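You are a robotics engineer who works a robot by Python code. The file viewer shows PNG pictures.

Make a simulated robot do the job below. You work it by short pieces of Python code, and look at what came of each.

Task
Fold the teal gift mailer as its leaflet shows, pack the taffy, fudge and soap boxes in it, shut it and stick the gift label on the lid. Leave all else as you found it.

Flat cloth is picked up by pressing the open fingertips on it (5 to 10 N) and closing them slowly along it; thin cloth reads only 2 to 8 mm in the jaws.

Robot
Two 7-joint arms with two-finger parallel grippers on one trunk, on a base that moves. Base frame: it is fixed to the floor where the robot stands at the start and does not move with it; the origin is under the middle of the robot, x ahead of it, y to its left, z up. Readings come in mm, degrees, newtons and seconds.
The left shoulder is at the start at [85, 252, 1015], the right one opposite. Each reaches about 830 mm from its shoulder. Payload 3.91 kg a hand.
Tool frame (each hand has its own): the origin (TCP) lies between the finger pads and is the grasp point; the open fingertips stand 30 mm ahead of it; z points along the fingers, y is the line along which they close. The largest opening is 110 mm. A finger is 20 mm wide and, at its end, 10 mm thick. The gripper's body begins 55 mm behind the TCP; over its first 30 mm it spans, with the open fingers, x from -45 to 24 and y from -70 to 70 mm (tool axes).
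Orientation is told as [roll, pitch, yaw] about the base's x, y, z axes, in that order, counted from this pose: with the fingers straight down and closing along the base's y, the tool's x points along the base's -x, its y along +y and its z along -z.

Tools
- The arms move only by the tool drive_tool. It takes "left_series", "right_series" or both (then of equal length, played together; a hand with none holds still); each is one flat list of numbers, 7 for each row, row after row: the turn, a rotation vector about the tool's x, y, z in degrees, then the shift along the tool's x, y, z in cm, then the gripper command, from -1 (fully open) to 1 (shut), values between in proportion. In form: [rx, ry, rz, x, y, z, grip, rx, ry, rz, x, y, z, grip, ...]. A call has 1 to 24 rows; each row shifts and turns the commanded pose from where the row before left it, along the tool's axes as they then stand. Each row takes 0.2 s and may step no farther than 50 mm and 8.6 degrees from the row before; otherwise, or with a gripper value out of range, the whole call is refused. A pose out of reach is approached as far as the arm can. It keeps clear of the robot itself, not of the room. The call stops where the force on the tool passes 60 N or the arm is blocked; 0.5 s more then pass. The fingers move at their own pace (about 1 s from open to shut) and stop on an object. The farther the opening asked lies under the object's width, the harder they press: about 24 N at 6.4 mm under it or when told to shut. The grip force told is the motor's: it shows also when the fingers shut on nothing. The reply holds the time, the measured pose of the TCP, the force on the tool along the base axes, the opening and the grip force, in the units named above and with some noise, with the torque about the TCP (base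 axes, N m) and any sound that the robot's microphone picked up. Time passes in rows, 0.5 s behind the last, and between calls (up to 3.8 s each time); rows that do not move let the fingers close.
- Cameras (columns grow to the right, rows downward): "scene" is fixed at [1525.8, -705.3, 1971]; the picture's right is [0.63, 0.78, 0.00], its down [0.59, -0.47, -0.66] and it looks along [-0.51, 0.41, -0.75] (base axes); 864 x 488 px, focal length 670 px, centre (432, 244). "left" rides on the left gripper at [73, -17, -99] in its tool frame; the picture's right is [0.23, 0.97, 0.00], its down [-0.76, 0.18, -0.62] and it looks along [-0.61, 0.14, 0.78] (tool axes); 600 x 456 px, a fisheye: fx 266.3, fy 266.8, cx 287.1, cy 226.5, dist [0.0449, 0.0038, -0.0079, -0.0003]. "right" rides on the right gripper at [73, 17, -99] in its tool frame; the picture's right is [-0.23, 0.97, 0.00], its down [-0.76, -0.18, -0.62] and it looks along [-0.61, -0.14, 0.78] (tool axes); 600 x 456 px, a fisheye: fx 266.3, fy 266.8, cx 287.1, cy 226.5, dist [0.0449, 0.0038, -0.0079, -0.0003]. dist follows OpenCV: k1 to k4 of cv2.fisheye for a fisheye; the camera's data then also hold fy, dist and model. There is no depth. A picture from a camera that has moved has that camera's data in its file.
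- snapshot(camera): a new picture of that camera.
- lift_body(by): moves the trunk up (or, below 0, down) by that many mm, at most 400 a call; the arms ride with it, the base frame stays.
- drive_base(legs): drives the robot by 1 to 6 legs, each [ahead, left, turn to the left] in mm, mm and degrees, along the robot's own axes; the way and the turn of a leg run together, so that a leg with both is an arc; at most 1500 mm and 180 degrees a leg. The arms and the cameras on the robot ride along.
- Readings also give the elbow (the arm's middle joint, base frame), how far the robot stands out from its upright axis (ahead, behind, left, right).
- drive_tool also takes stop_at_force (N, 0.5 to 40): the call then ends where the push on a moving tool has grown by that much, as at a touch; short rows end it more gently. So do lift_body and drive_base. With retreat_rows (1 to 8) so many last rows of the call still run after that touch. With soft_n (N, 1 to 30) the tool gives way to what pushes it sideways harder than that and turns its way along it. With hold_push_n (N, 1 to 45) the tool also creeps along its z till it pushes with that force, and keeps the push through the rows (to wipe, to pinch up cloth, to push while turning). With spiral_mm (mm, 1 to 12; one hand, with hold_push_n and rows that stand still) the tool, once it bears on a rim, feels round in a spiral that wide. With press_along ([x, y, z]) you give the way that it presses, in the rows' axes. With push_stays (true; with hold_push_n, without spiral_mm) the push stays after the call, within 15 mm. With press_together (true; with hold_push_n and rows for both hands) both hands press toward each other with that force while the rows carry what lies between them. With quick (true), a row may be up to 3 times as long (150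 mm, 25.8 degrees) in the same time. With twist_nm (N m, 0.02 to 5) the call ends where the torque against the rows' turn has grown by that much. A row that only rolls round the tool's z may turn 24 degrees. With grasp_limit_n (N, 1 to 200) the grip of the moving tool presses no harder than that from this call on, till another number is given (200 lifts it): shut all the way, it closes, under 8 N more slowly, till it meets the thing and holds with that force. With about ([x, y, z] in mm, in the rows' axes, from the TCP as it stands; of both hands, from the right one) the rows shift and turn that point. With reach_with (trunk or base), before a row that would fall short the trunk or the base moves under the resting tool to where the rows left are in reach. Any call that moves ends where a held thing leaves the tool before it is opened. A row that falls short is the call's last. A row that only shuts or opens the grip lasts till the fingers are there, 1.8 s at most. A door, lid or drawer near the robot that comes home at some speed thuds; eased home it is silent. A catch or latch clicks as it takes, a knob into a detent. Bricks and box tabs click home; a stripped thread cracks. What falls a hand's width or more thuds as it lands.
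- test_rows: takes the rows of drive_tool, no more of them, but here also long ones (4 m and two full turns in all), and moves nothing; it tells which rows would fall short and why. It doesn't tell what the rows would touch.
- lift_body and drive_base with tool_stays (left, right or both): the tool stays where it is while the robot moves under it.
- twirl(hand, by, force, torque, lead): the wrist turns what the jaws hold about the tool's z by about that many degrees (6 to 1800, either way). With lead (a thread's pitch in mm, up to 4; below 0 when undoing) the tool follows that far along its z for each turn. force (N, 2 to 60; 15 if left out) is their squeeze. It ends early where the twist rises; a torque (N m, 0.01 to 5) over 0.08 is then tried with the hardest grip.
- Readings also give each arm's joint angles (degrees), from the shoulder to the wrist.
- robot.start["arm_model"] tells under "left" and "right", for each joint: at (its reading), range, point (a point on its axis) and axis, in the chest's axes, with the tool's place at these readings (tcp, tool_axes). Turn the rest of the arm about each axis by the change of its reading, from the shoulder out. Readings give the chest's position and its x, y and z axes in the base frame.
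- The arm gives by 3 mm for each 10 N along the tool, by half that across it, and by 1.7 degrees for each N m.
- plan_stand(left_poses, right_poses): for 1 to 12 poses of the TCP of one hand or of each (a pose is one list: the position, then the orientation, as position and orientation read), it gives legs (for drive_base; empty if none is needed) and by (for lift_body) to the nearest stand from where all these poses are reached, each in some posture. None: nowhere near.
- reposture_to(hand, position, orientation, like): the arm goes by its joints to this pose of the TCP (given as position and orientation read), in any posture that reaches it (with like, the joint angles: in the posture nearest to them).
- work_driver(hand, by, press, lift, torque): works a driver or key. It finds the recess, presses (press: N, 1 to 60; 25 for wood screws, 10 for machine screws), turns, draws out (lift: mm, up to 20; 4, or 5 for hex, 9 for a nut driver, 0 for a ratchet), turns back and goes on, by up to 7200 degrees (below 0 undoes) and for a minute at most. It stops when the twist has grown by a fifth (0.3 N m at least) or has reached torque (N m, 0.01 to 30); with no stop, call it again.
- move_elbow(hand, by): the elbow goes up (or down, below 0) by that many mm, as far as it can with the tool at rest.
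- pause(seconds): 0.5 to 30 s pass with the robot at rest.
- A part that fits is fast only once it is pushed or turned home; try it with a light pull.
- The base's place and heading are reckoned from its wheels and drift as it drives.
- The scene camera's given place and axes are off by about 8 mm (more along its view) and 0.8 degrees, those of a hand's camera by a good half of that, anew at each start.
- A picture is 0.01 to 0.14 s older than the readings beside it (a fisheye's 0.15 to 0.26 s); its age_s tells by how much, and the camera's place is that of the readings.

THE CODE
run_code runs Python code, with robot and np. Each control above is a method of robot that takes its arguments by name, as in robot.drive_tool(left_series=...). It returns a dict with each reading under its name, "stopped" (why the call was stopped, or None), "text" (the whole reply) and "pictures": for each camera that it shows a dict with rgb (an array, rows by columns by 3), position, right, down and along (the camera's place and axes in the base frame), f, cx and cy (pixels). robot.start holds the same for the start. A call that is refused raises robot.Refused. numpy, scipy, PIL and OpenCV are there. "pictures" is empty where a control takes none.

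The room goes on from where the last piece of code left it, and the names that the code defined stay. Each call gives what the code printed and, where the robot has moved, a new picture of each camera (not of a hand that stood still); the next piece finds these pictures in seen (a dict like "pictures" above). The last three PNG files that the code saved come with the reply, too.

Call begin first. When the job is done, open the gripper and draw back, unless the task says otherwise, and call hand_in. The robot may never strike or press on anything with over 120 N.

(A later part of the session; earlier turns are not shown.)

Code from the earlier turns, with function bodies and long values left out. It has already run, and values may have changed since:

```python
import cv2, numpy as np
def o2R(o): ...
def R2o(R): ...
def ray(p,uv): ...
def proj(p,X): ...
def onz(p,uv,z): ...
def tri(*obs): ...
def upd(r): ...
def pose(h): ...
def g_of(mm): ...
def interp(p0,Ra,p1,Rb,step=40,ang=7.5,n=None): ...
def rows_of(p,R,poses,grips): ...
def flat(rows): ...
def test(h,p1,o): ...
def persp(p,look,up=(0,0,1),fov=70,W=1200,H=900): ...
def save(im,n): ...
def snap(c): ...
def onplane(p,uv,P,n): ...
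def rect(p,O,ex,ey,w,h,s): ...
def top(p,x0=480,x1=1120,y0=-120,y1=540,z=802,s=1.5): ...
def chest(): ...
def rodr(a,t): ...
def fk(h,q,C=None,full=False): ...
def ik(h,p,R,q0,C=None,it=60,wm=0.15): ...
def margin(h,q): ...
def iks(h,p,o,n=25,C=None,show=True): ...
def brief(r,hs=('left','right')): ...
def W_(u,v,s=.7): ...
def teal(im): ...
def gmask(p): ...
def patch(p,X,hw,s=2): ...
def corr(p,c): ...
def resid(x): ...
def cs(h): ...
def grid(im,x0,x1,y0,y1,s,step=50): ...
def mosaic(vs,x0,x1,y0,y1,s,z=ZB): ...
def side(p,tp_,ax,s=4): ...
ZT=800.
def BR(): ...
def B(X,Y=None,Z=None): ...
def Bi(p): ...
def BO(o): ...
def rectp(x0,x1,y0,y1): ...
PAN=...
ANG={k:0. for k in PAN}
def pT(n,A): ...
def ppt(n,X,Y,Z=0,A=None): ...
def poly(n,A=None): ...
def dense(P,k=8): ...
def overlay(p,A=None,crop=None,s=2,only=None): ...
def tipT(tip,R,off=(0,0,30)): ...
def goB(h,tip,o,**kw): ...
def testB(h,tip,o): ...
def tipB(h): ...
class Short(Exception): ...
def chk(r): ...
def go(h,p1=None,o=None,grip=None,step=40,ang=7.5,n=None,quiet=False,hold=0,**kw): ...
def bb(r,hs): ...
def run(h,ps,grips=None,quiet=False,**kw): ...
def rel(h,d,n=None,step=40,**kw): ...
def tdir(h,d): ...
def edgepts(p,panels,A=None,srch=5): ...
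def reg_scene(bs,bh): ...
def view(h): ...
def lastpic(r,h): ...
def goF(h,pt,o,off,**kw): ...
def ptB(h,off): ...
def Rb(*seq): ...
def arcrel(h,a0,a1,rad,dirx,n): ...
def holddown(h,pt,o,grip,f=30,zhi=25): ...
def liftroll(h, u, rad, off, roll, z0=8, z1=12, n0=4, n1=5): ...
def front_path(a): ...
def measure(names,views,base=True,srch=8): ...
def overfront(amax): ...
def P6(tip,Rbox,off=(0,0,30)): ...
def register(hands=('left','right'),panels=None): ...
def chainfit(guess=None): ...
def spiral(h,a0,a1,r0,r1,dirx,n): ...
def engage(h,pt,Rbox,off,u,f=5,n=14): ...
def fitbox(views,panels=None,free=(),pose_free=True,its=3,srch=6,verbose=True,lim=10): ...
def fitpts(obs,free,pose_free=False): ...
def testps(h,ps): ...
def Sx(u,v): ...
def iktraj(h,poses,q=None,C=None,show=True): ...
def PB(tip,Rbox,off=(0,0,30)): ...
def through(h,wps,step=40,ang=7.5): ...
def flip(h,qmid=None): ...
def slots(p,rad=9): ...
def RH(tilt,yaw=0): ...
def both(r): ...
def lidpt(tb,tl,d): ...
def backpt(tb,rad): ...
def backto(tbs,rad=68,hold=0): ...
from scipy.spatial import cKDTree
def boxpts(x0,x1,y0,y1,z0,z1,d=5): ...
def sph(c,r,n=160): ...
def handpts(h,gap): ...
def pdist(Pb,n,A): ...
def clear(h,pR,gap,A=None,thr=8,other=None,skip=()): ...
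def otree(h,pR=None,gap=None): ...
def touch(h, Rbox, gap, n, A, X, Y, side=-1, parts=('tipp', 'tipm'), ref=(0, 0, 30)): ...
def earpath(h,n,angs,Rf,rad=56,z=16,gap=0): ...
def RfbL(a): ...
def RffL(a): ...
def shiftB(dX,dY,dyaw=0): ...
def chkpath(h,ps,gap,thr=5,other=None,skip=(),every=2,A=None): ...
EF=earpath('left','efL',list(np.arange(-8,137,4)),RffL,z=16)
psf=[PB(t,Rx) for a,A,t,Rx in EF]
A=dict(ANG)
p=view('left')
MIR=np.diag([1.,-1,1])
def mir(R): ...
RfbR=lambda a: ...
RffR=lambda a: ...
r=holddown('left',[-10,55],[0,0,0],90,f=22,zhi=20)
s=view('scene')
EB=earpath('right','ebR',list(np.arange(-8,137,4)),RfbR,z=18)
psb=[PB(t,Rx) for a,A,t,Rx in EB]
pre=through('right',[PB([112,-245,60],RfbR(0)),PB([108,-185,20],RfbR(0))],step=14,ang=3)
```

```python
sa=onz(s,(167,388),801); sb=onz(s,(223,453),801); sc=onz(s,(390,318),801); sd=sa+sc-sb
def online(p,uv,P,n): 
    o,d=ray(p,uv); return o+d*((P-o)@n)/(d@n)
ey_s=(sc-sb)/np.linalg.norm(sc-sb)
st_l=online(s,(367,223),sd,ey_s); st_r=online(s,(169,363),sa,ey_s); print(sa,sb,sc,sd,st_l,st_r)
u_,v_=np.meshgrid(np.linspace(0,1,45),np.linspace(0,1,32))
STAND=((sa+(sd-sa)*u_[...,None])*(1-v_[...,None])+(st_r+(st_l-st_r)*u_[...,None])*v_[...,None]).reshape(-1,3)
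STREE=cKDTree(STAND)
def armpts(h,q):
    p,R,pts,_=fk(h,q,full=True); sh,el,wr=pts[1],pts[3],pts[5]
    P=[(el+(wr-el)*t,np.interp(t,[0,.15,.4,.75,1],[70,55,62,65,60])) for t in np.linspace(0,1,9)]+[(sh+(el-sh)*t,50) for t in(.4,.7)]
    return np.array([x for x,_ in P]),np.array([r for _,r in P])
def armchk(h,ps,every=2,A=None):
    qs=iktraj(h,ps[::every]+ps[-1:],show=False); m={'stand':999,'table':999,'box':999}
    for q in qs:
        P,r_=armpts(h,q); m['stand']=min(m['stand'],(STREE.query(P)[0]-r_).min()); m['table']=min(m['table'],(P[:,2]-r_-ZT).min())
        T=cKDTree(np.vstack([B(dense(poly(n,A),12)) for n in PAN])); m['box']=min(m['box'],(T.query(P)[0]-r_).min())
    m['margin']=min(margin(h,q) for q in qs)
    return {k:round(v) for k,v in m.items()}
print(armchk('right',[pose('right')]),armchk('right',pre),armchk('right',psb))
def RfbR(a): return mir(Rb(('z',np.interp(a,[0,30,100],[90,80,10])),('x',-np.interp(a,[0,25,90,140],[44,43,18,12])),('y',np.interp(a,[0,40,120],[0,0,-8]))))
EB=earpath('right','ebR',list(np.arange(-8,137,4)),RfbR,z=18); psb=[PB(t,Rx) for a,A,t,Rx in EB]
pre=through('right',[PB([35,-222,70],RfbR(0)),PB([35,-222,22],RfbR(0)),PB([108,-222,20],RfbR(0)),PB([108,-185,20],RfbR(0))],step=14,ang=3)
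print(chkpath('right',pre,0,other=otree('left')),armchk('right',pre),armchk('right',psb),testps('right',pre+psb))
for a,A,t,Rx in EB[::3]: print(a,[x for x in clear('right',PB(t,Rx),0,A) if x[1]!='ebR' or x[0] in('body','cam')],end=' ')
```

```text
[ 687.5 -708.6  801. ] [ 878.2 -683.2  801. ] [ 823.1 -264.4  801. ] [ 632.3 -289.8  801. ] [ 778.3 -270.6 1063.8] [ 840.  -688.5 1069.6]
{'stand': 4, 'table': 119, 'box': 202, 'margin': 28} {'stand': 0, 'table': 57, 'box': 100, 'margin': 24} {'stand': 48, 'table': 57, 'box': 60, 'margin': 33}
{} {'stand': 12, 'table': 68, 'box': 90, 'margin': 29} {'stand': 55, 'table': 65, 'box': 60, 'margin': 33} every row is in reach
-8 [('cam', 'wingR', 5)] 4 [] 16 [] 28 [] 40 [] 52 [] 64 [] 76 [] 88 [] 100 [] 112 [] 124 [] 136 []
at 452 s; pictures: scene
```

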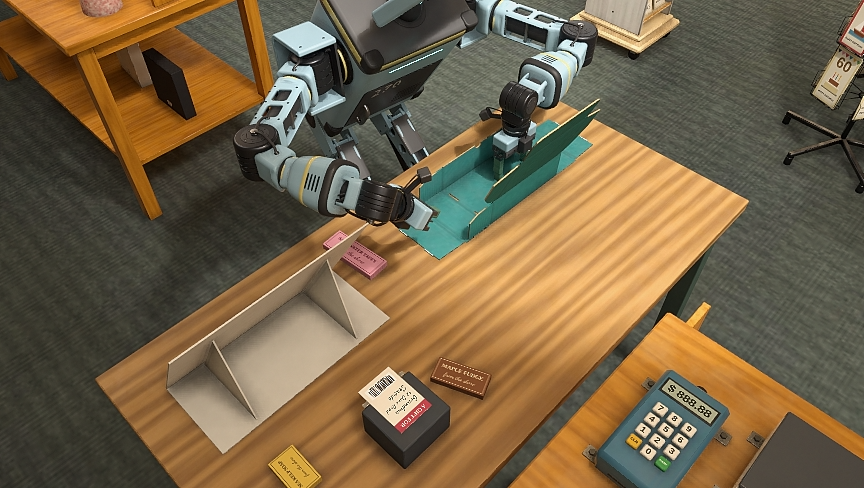

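```python
r=run('right',pre,quiet=True); both(r)
r=run('right',psb+psb[-1:]*2,quiet=True); both(r)
A=dict(ANG);A['ebR']=136; save(overlay(view('right'),A),'a.png')
r=run('right',through('right',psb[-3:17:-2],step=10,ang=6)+psb[18:19]*2,quiet=True); both(r)
A['ebR']=93; p=view('right'); save(overlay(p,A),'b.png')
```

```text
t=456.5 | L tipB=[-9.4 54.5  3. ] o=[ 0.  -0.4  0.3] F=[-1.7, 2.0, 22.4] M=[0.13, 0.1, 0.0] gap=90.0 gf=0.0 | R tipB=[ 109.2 -185.9   17.9] o=[  0.1  44.  -90. ] F=[-0.5, 0.1, 0.7] M=[-0.02, 0.02, -0.01] gap=0.1 gf=18.9
   chest [213.2, 190.1, 1030.6] elbows [546.1, 553.0, 1013.7] [514.1, -239.1, 1006.1]
t=464.8 | L tipB=[-9.5 54.4  3. ] o=[ 0.  -0.4  0.3] F=[-1.3, 2.2, 21.8] M=[0.14, 0.13, -0.02] gap=90.0 gf=0.0 | R tipB=[ 30.9 -96.5  18.4] o=[13.5 -5.6 -9.9] F=[0.5, -1.3, 0.1] M=[-0.06, 0.0, 0.01] gap=0.1 gf=19.0
   chest [212.6, 190.1, 1032.5] elbows [545.3, 552.3, 1015.4] [526.8, -210.0, 1060.9]
t=468.0 | L tipB=[-9.5 54.4  3. ] o=[ 0.  -0.4  0.3] F=[-1.2, 2.7, 21.8] M=[0.12, 0.11, -0.01] gap=90.0 gf=0.0 | R tipB=[  38.9 -160.4   18.7] o=[ 22.   17.9 -41.6] F=[-1.4, -0.3, 0.4] M=[0.05, -0.01, 0.02] gap=0.1 gf=18.8
   chest [212.7, 190.4, 1031.1] elbows [546.3, 551.0, 1013.8] [490.7, -270.3, 1031.5]
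at 468 s; pictures: scene, right, a.png, b.png
```

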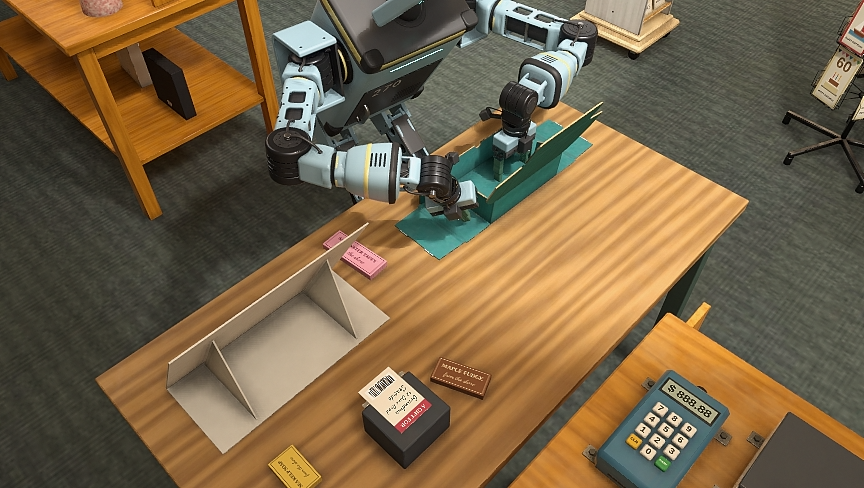

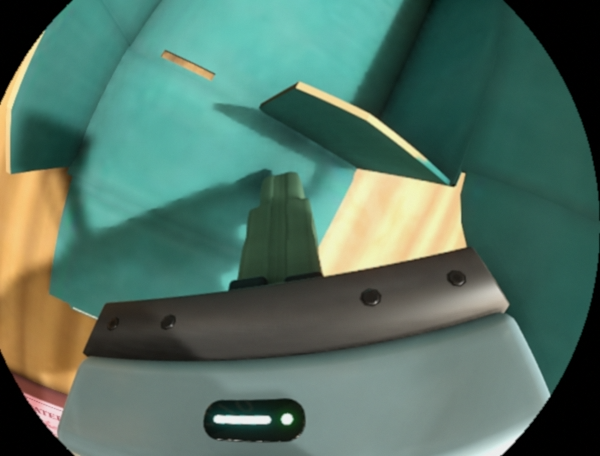

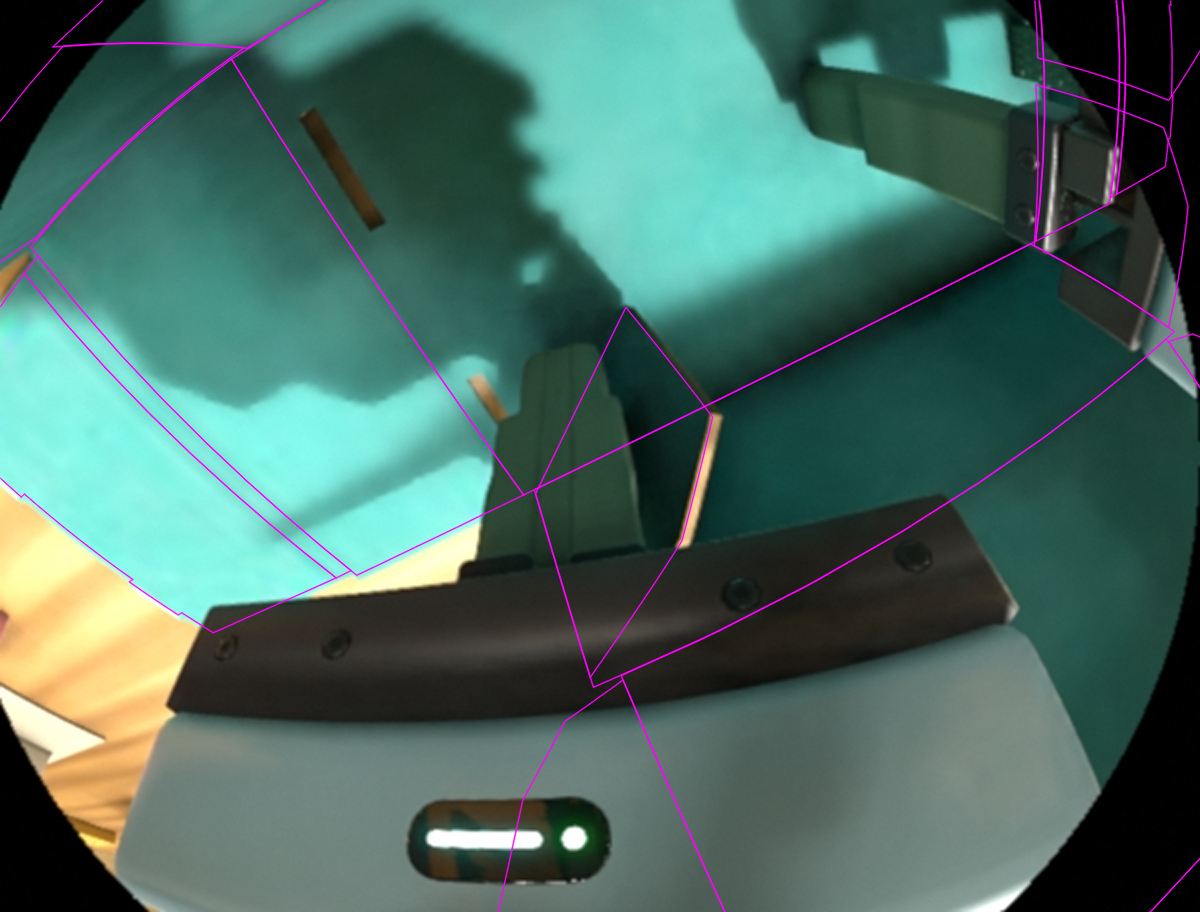

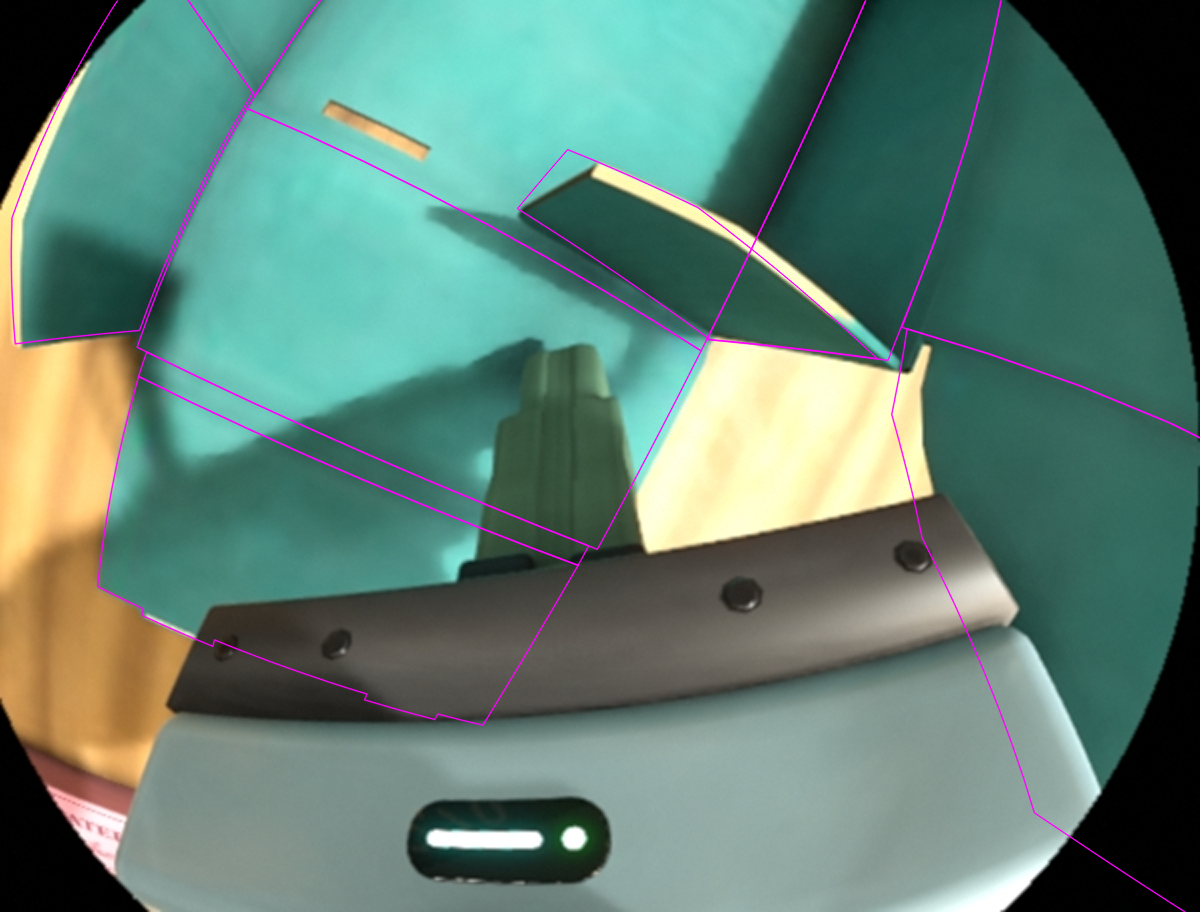

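```python
ANG['ebR']=93; ANG['back']=87
EF=earpath('right','efR',list(np.arange(-8,137,4)),RffR,z=16); psf=[PB(t,Rx) for a,A,t,Rx in EF]
pre=through('right',[PB([10,-228,32],RffR(0)),PB([-112,-230,30],RffR(0)),PB([-108,-182,17],RffR(0))],step=16,ang=4)
print(chkpath('right',pre,0,other=otree('left')),armchk('right',pre+psf)); t_=testps('right',pre+psf); print(t_)
assert 'every row' in t_
r=run('right',pre,quiet=True); both(r)
r=run('right',psf+psf[-1:]*2,quiet=True); both(r)
r=run('right',through('right',psf[-3:17:-2],step=10,ang=6)+psf[18:19]*2,quiet=True); both(r)
ANG['efR']=93
r=run('right',through('right',[PB([-30,-185,50],RffR(0)),PB([0,-170,130],Rb(('z',-70),('x',25)))],step=20,ang=6),quiet=True); robot.pause(seconds=.5)
p=view('right'); save(overlay(p),'a.png'); s=view('scene'); save(overlay(s,crop=(370,20,720,320),s=3),'b.png')
```

```text
{} {'stand': 105, 'table': 118, 'box': 74, 'margin': 18}
every row is in reach
t=472.8 | L tipB=[-9.5 54.4  3. ] o=[ 0.  -0.4  0.3] F=[-1.3, 2.5, 22.4] M=[0.06, 0.13, 0.03] gap=90.0 gf=0.0 | R tipB=[-109.1 -181.7   16.9] o=[17.8  3.3 -9.6] F=[-0.1, -0.9, 0.3] M=[0.01, 0.0, 0.02] gap=0.1 gf=18.6
   chest [212.5, 189.8, 1033.6] elbows [544.0, 550.8, 1018.7] [431.2, -329.6, 1035.0]
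t=481.1 | L tipB=[-9.5 54.4  3. ] o=[ 0.  -0.4  0.3] F=[-0.7, 2.6, 22.1] M=[0.12, 0.08, 0.01] gap=90.0 gf=0.3 | R tipB=[-31.2 -97.1  16.3] o=[17.8  3.3 -9.6] F=[0.2, -1.5, 0.1] M=[-0.06, -0.02, 0.01] gap=0.1 gf=18.9
   chest [211.6, 189.9, 1031.4] elbows [544.6, 550.7, 1015.5] [511.5, -242.9, 1042.8]
t=483.6 | L tipB=[-9.5 54.4  3. ] o=[ 0.  -0.4  0.3] F=[-0.8, 2.3, 21.6] M=[0.13, 0.1, 0.04] gap=90.0 gf=0.2 | R tipB=[ -40.3 -162.6   15.2] o=[17.4  2.7 -9.6] F=[-0.5, 0.3, -0.1] M=[0.0, -0.01, 0.02] gap=0.1 gf=19.8
   chest [212.0, 189.9, 1035.6] elbows [543.8, 551.9, 1020.0] [471.2, -290.0, 1038.7]
at 487 s; pictures: scene, right, a.png, b.png
```

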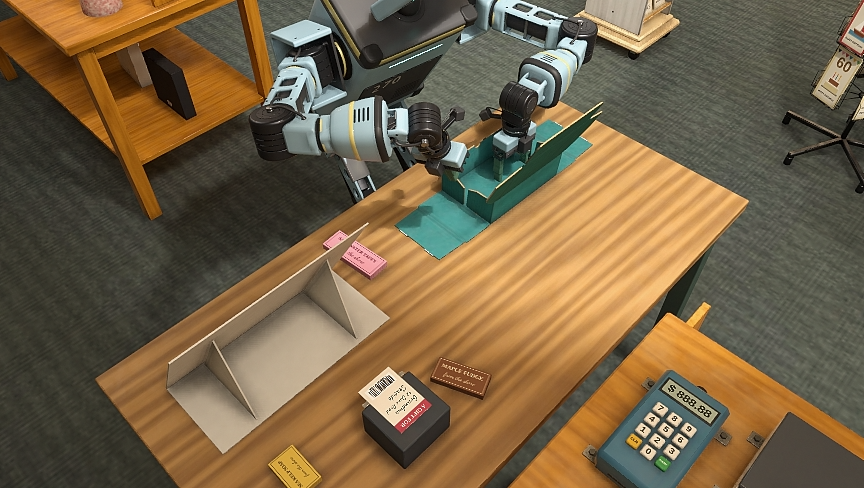

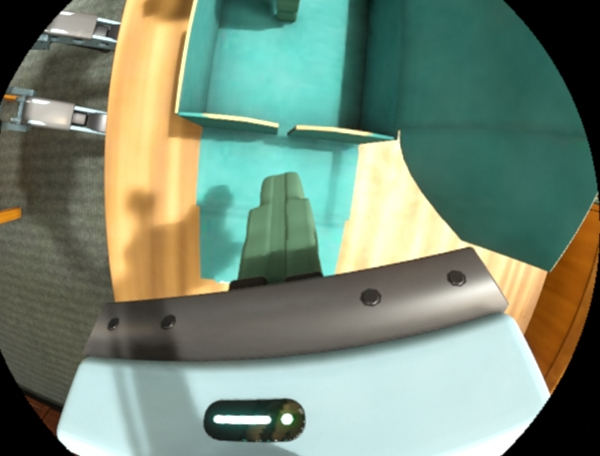

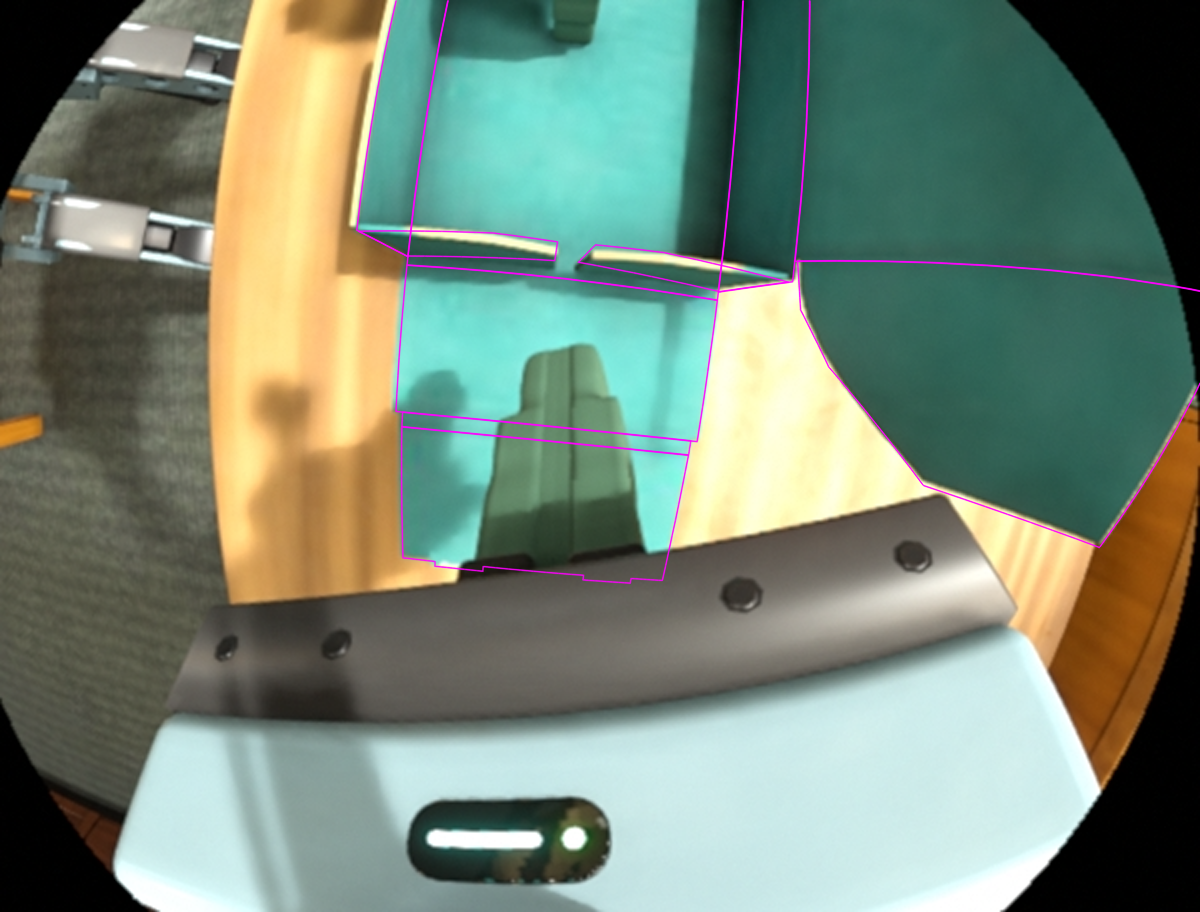

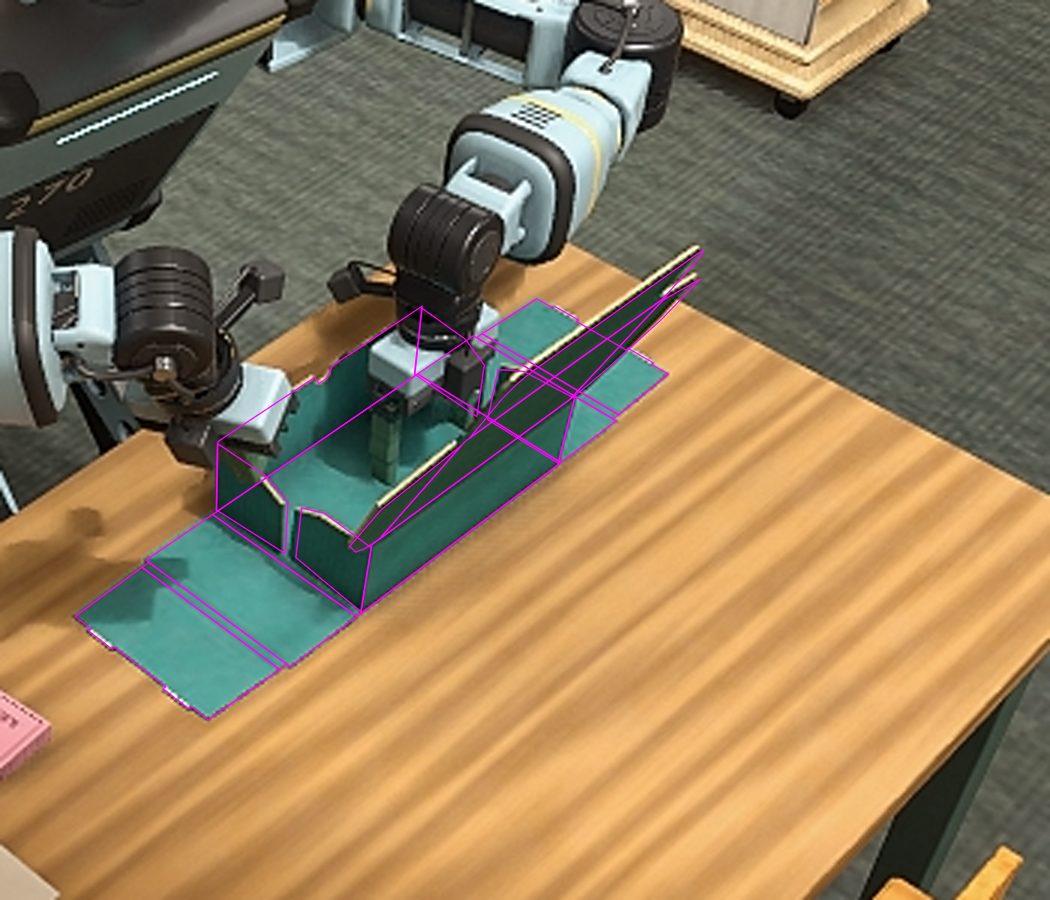

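```python
ANG.update(efR=91,ebR=91,front=89.5,back=87.5)
r=rel('left',[0,0,0],n=5,hold_push_n=26,push_stays=True,press_along=tdir('left',[0,0,-1]))
offs=(0,10,30)
ps=through('right',[PB([-10,-260,110],Rb(('z',-25),('x',8))),PB([0,-299,40],Rb(),offs)],step=25,ang=6)
print(chkpath('right',ps,0),armchk('right',ps))
r=run('right',ps,quiet=True); both(r)
F=engage('right',[0,-298],Rb(),offs,[0,1,0])
U=[0,1,0]
if F>3:
    r=run('right',liftroll('right',U,162,(-9,10,30),-34,z0=9,z1=16),hold_push_n=5.5,press_along=tdir('right',U)); print(ptB('right',(10,10,30)))
    A=dict(ANG);A['sideR']=5; save(overlay(view('right'),A),'a.png')
```

```text
t=488.7 | L tipB=[-9.4 54.3  3. ] o=[ 0.  -0.4  0.3] F=[-1.0, 3.1, 24.3] M=[0.09, 0.13, 0.04] gap=90.1 gf=0.1
{} {'stand': 110, 'table': 170, 'box': 134, 'margin': 19}
t=491.9 | L tipB=[-9.4 54.3  3. ] o=[ 0.  -0.4  0.3] F=[-0.9, 2.6, 26.5] M=[0.15, 0.12, 0.0] gap=90.1 gf=0.2 | R tipB=[  -0.1 -307.3   38.9] o=[ 0.3  0.2 -0. ] F=[0.4, -0.4, -0.1] M=[0.02, -0.02, -0.01] gap=0.1 gf=18.3
   chest [210.3, 191.2, 1044.4] elbows [543.9, 549.7, 1020.7] [455.9, -305.6, 1060.9]
t=498.7 | R tipB=[   0.3 -300.4    0.9] o=[-0.5 -0.3 -0.2] F=[1.7, -5.4, 1.0] M=[-0.14, -0.04, 0.02] gap=0.1 gf=19.4
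pad [   0.4 -290.4    0.8] F 5.6
t=501.0 | R tipB=[   1.2 -299.    10.4] o=[ -0.4 -34.2  -0.4] F=[1.6, -4.0, 0.1] M=[-0.14, -0.05, -0.09] gap=0.1 gf=18.5
[  -7.  -289.     4.7]
at 501 s; pictures: scene, right, a.png
```

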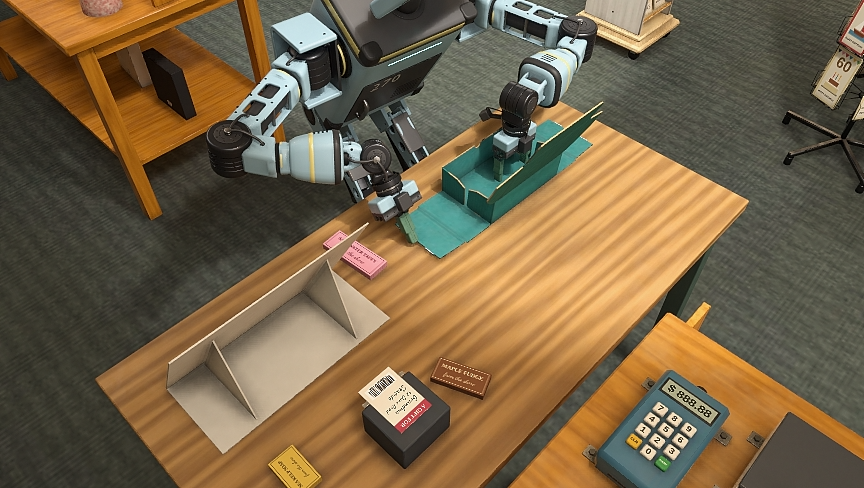

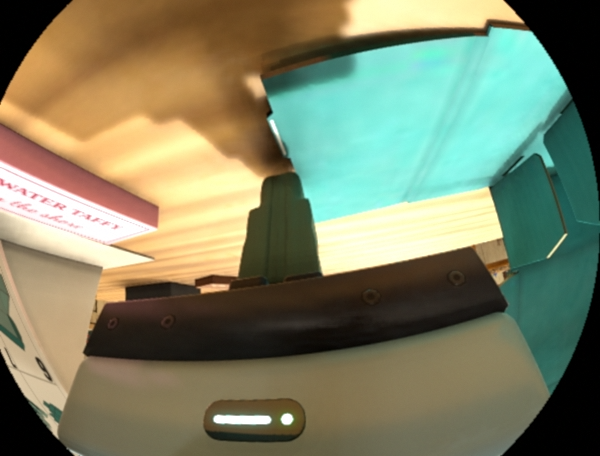

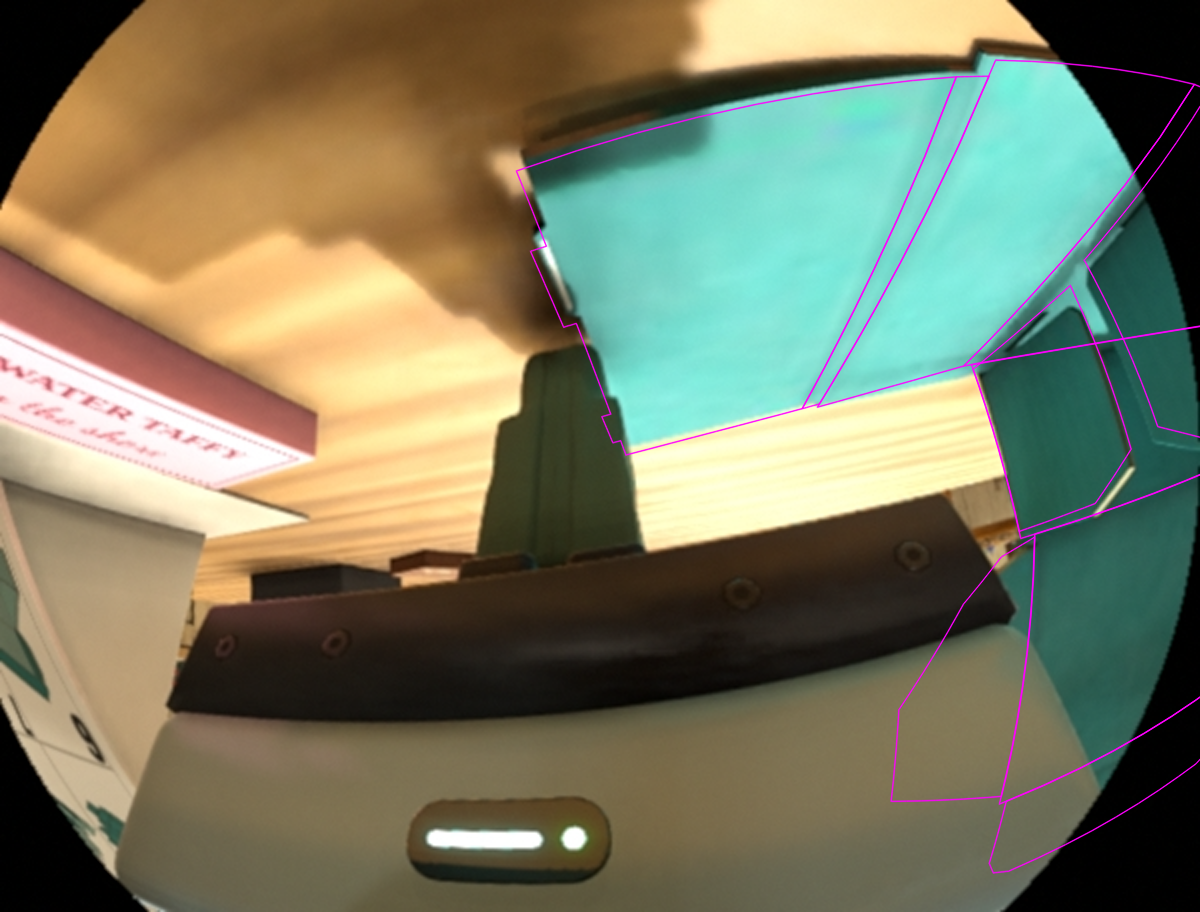

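```python
SR=['sideR','spR','inR']
for a0,a1,r0,r1 in[(4,14,162,161.5),(14,28,161.5,160.3),(28,44,160.3,159)]:
    r=run('right',spiral('right',a0,a1,r0,r1,U,10),hold_push_n=5.5,press_along=tdir('right',U)); print(ptB('right',(10,10,30)))
    ANG.update(sideR=a1-5,spR=5,inR=5); p=view('right'); s=view('scene')
    fitbox([s,p],panels=SR,free=['sideR','inR'],pose_free=False,srch=7,lim=5); print(ppt('inR',0,-292.5))
    if r['right_contact_force'][1]>-1.2: break
save(overlay(p),'a.png'); save(overlay(s,crop=(370,20,720,320),s=3),'b.png')
```

```text
t=503.5 | R tipB=[   2.  -293.6   39.8] o=[ -0.3 -34.   -0.4] F=[1.6, -4.4, 0.8] M=[-0.09, -0.03, -0.03] gap=0.1 gf=18.7
[  -6.2 -283.6   34.2]
fit {'x': 652.9, 'y': 203.25, 'yaw': 6.11} {'sideR': 4.2, 'inR': 9.8} n [33, 2] med 0.61
[   0.  -288.    32.8]
t=505.9 | R tipB=[   1.1 -281.6   75.5] o=[  0.  -34.1  -0.4] F=[2.6, -1.6, 0.1] M=[-0.05, -0.04, -0.04] gap=0.1 gf=18.9
[  -7.1 -271.5   69.9]
fit {'x': 652.9, 'y': 203.25, 'yaw': 6.11} {'sideR': 19.7, 'inR': 11.9} n [26, 6] med 0.68
[   0.  -272.1   76. ]
t=508.3 | R tipB=[   1.9 -247.3  110.6] o=[  0.1 -34.1  -0.4] F=[0.0, 0.4, 0.2] M=[0.01, -0.04, 0.01] gap=0.1 gf=18.6
[  -6.3 -237.3  105. ]
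fit {'x': 652.9, 'y': 203.25, 'yaw': 6.11} {'sideR': 43.9, 'inR': 1.7} n [12, 0] med 0.51
[   0.  -240.   119.8]
at 508 s; pictures: scene, right, a.png, b.png
```

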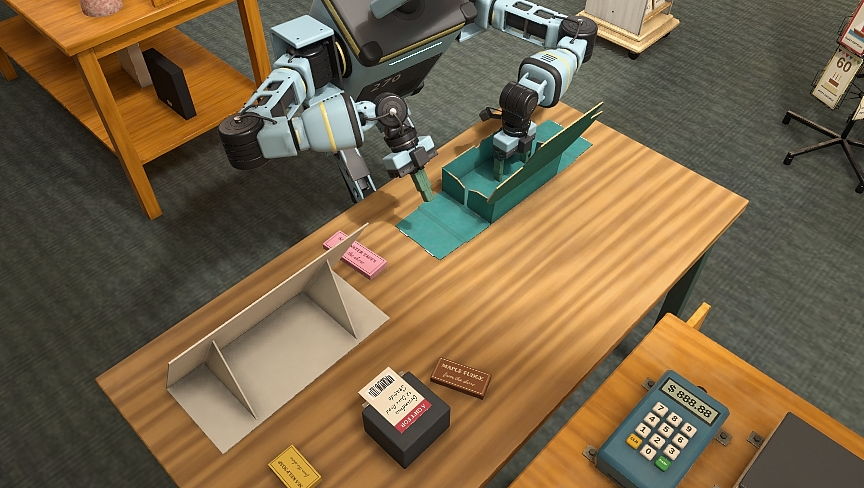

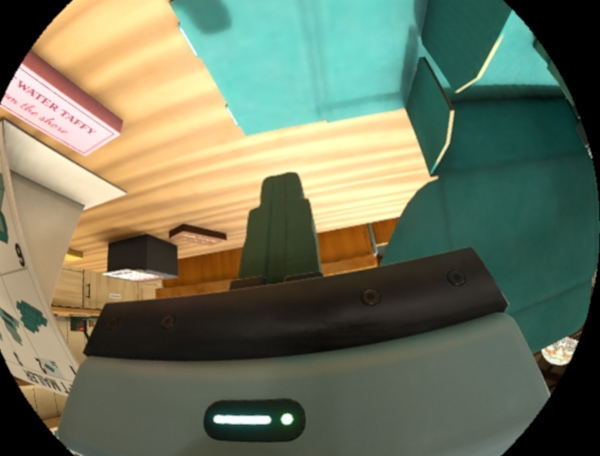

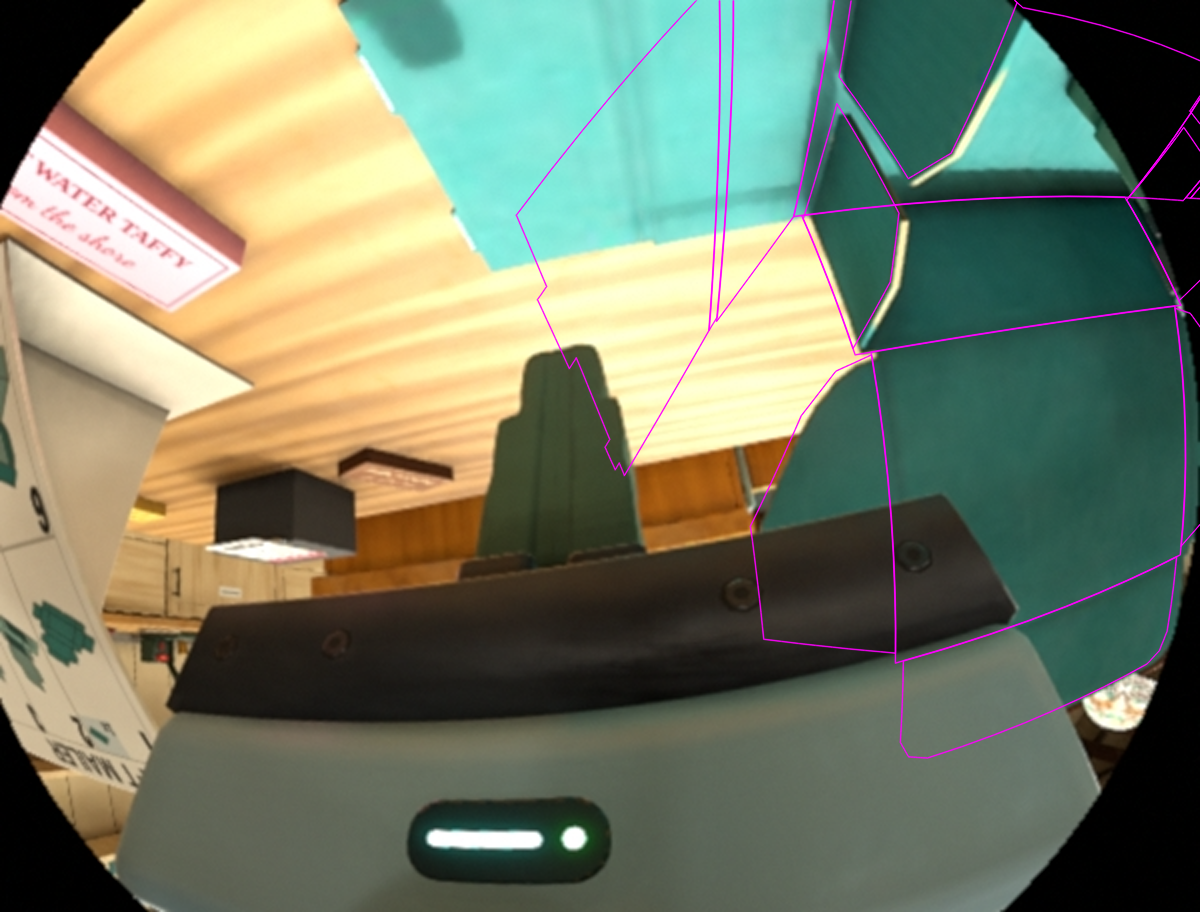

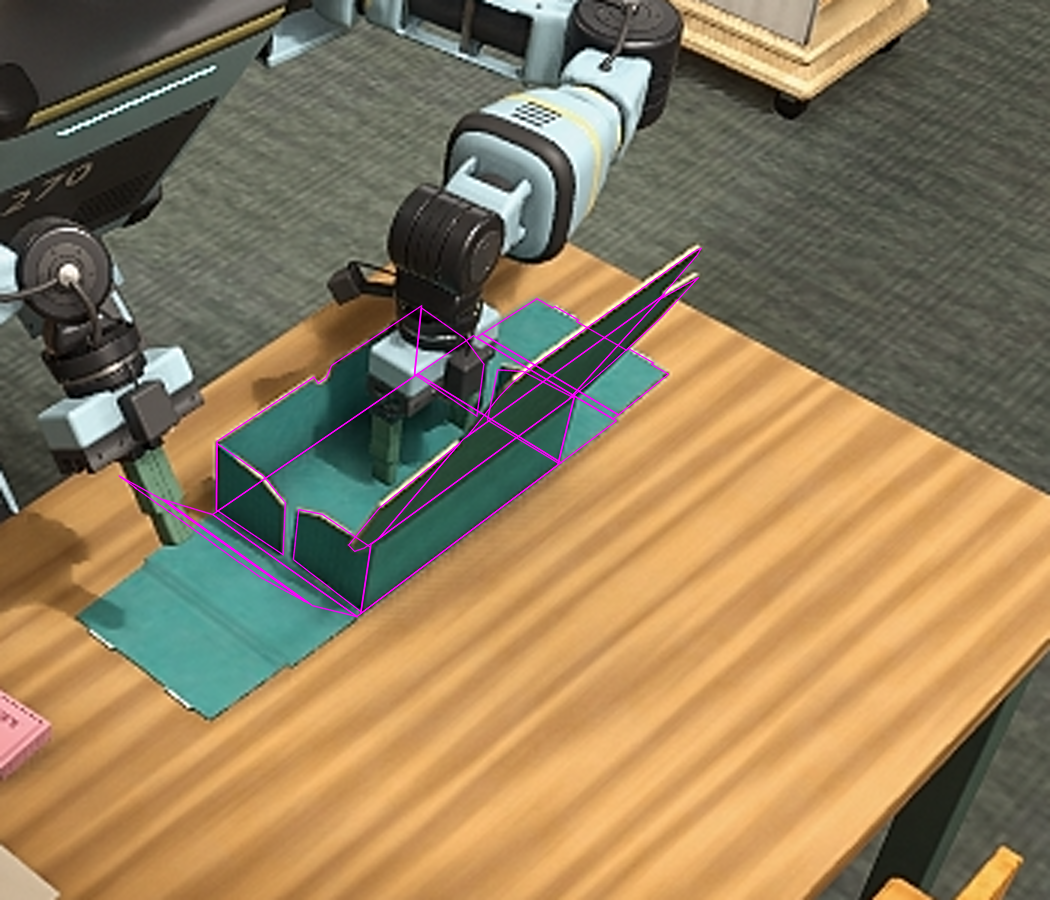

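```python
ANG.update(sideR=0,spR=0,inR=0)
def ramp(h,a0,a1,r0,r1,U,t,off,n):
    # spiral of the tool point off, while leaning the finger back (about the hinge's direction) by t degrees
    p0,R=pose(h); P=p0+R@np.array(off,float); u=BR()@np.array(U,float); ax=np.cross([0,0,1.],u); out=[]
    f=lambda a,rad: -u*rad*np.cos(np.radians(a))+np.array([0,0,rad*np.sin(np.radians(a))])
    for s_ in np.linspace(0,1,n+1)[1:]:
        Q=rodr(ax,-np.radians(t*s_))@R; out.append((P+f(a0+(a1-a0)*s_,r0+(r1-r0)*s_)-f(a0,r0)-Q@np.array(off,float),Q))
    return out
r=run('right',through('right',[PB([0,-299,50],Rb(('y',-10)),offs),PB([0,-299,30],Rb(),offs)],step=20,ang=6),quiet=True)
F=engage('right',[0,-298],Rb(),offs,[0,1,0])
if F>3:
    r=run('right',liftroll('right',U,162,(-9,10,30),-36,z0=11,z1=20,n0=5),hold_push_n=5.5,press_along=tdir('right',U)); print(ptB('right',(10,10,30)))
    ps=ramp('right',6,15,162,160,U,24,(8,10,24),8); print(ps[-1][1][:,2],armchk('right',ps))
    if r['right_contact_force'][1]<-2:
        r=run('right',ps); print(ptB('right',(10,10,30)))
    ANG.update(sideR=9,spR=6,inR=6); p=view('right'); s=view('scene')
    fitbox([s,p],panels=SR,free=['sideR','inR'],pose_free=False,srch=7,lim=5); print(ppt('inR',0,-292.5))
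    save(overlay(p),'a.png')
```

```text
t=516.3 | R tipB=[   0.1 -299.1    0.4] o=[-0.5  0.1  0.2] F=[1.6, -4.7, 0.4] M=[-0.13, -0.03, -0.02] gap=0.1 gf=18.8
pad [   0.  -289.1    0.3] F 4.8
t=518.8 | R tipB=[   1.6 -299.1   14.8] o=[ -0.8 -35.8   0.3] F=[0.6, -4.2, -0.2] M=[-0.12, -0.06, -0.06] gap=0.1 gf=18.5
[  -6.5 -289.1    8.8]
[ 0.5  0.4 -0.7] {'stand': 130, 'table': 120, 'box': 142, 'margin': 17}
t=521.1 | R tipB=[   1.3 -291.2   35.6] o=[ 28.3 -32.5 -16.3] F=[-0.3, -6.5, 1.3] M=[-0.1, -0.03, -0.02] gap=0.1 gf=19.1
[  -6.7 -279.6   34.2]
fit {'x': 652.9, 'y': 203.25, 'yaw': 6.11} {'sideR': 2.1, 'inR': 21.0} n [33, 5] med 1.33
[   0.  -282.7   41.9]
at 521 s; pictures: scene, right, a.png
```

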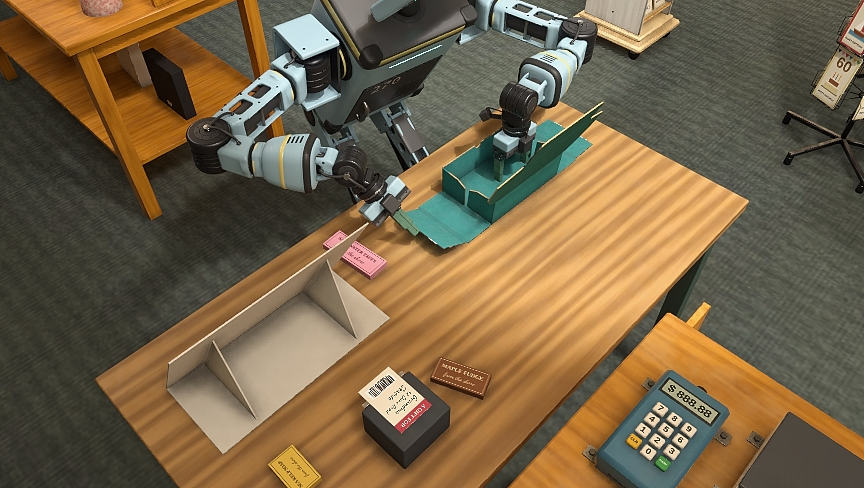

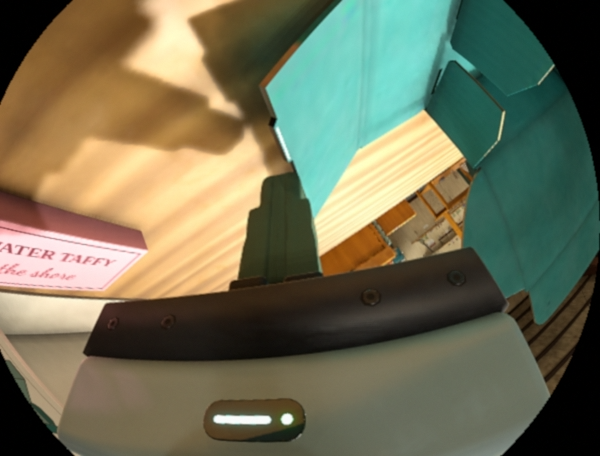

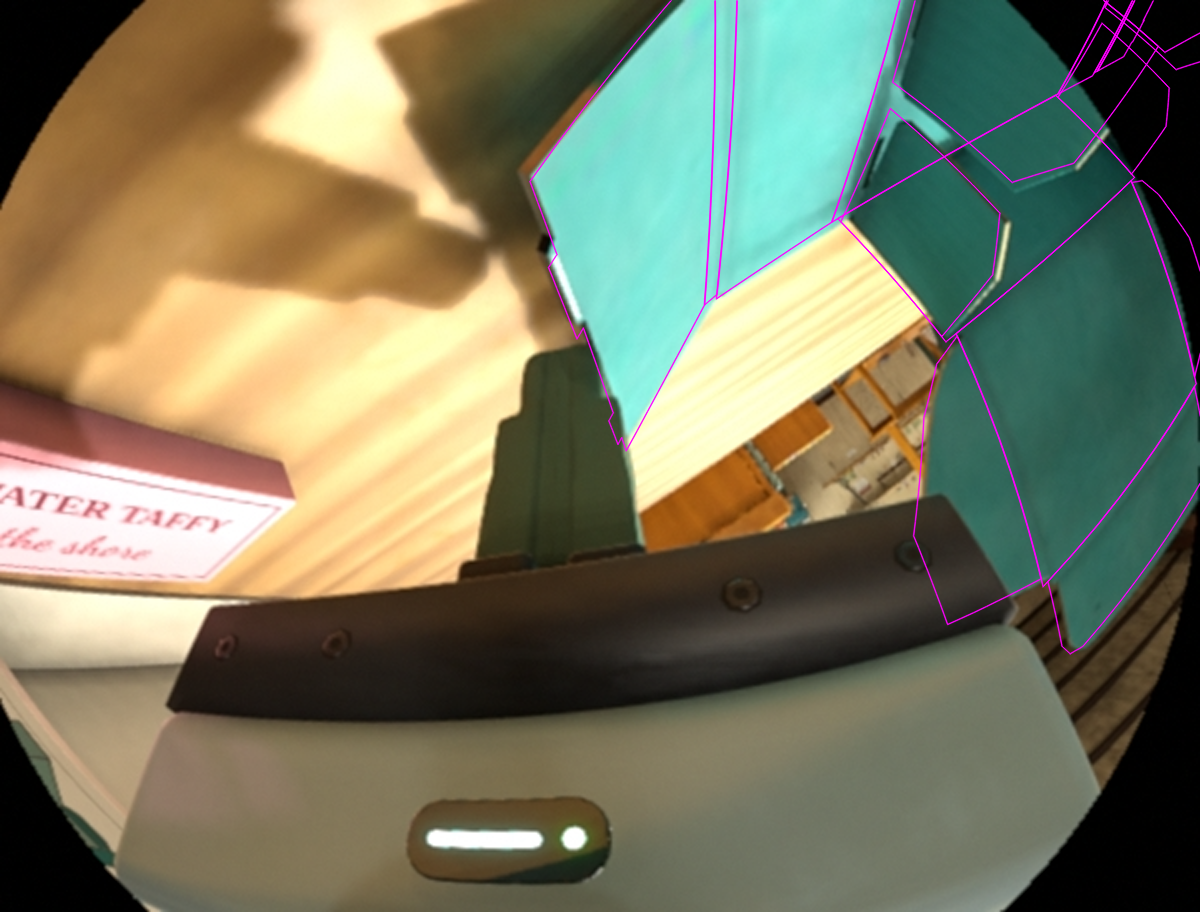

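```python
for a0,a1,r0,r1 in[(15,30,157,155.5),(30,46,155.5,152)]:
    r=run('right',spiral('right',a0,a1,r0,r1,U,10)); print(ptB('right',(10,10,30)))
    ANG.update(sideR=a1-12,spR=12,inR=12); p=view('right'); s=view('scene')
    fitbox([s,p],panels=SR,free=['sideR','inR'],pose_free=False,srch=7,lim=5); print(ppt('inR',0,-292.5))
    if np.linalg.norm(r['right_contact_force'])<1.0: break
save(overlay(p),'a.png'); save(overlay(s,crop=(370,20,720,320),s=3),'b.png')
```

```text
t=523.3 | R tipB=[   1.  -274.6   72.7] o=[ 28.5 -32.3 -16.3] F=[0.0, -3.0, 0.5] M=[-0.02, -0.03, -0.04] gap=0.1 gf=18.4
[  -7.1 -263.1   71.4]
fit {'x': 652.9, 'y': 203.25, 'yaw': 6.11} {'sideR': 14.3, 'inR': 21.0} n [29, 9] med 1.32
[   0.  -264.6   79.7]
t=525.8 | R tipB=[   1.  -244.   103.3] o=[ 28.6 -32.4 -16.3] F=[-0.2, -0.6, -0.3] M=[0.02, 0.0, 0.01] gap=0.1 gf=19.3
[  -7.1 -232.5  101.9]
fit {'x': 652.9, 'y': 203.25, 'yaw': 6.11} {'sideR': 41.4, 'inR': 0.1} n [7, 0] med 0.6
[   0.  -238.9  119.9]
at 526 s; pictures: scene, right, a.png, b.png
```

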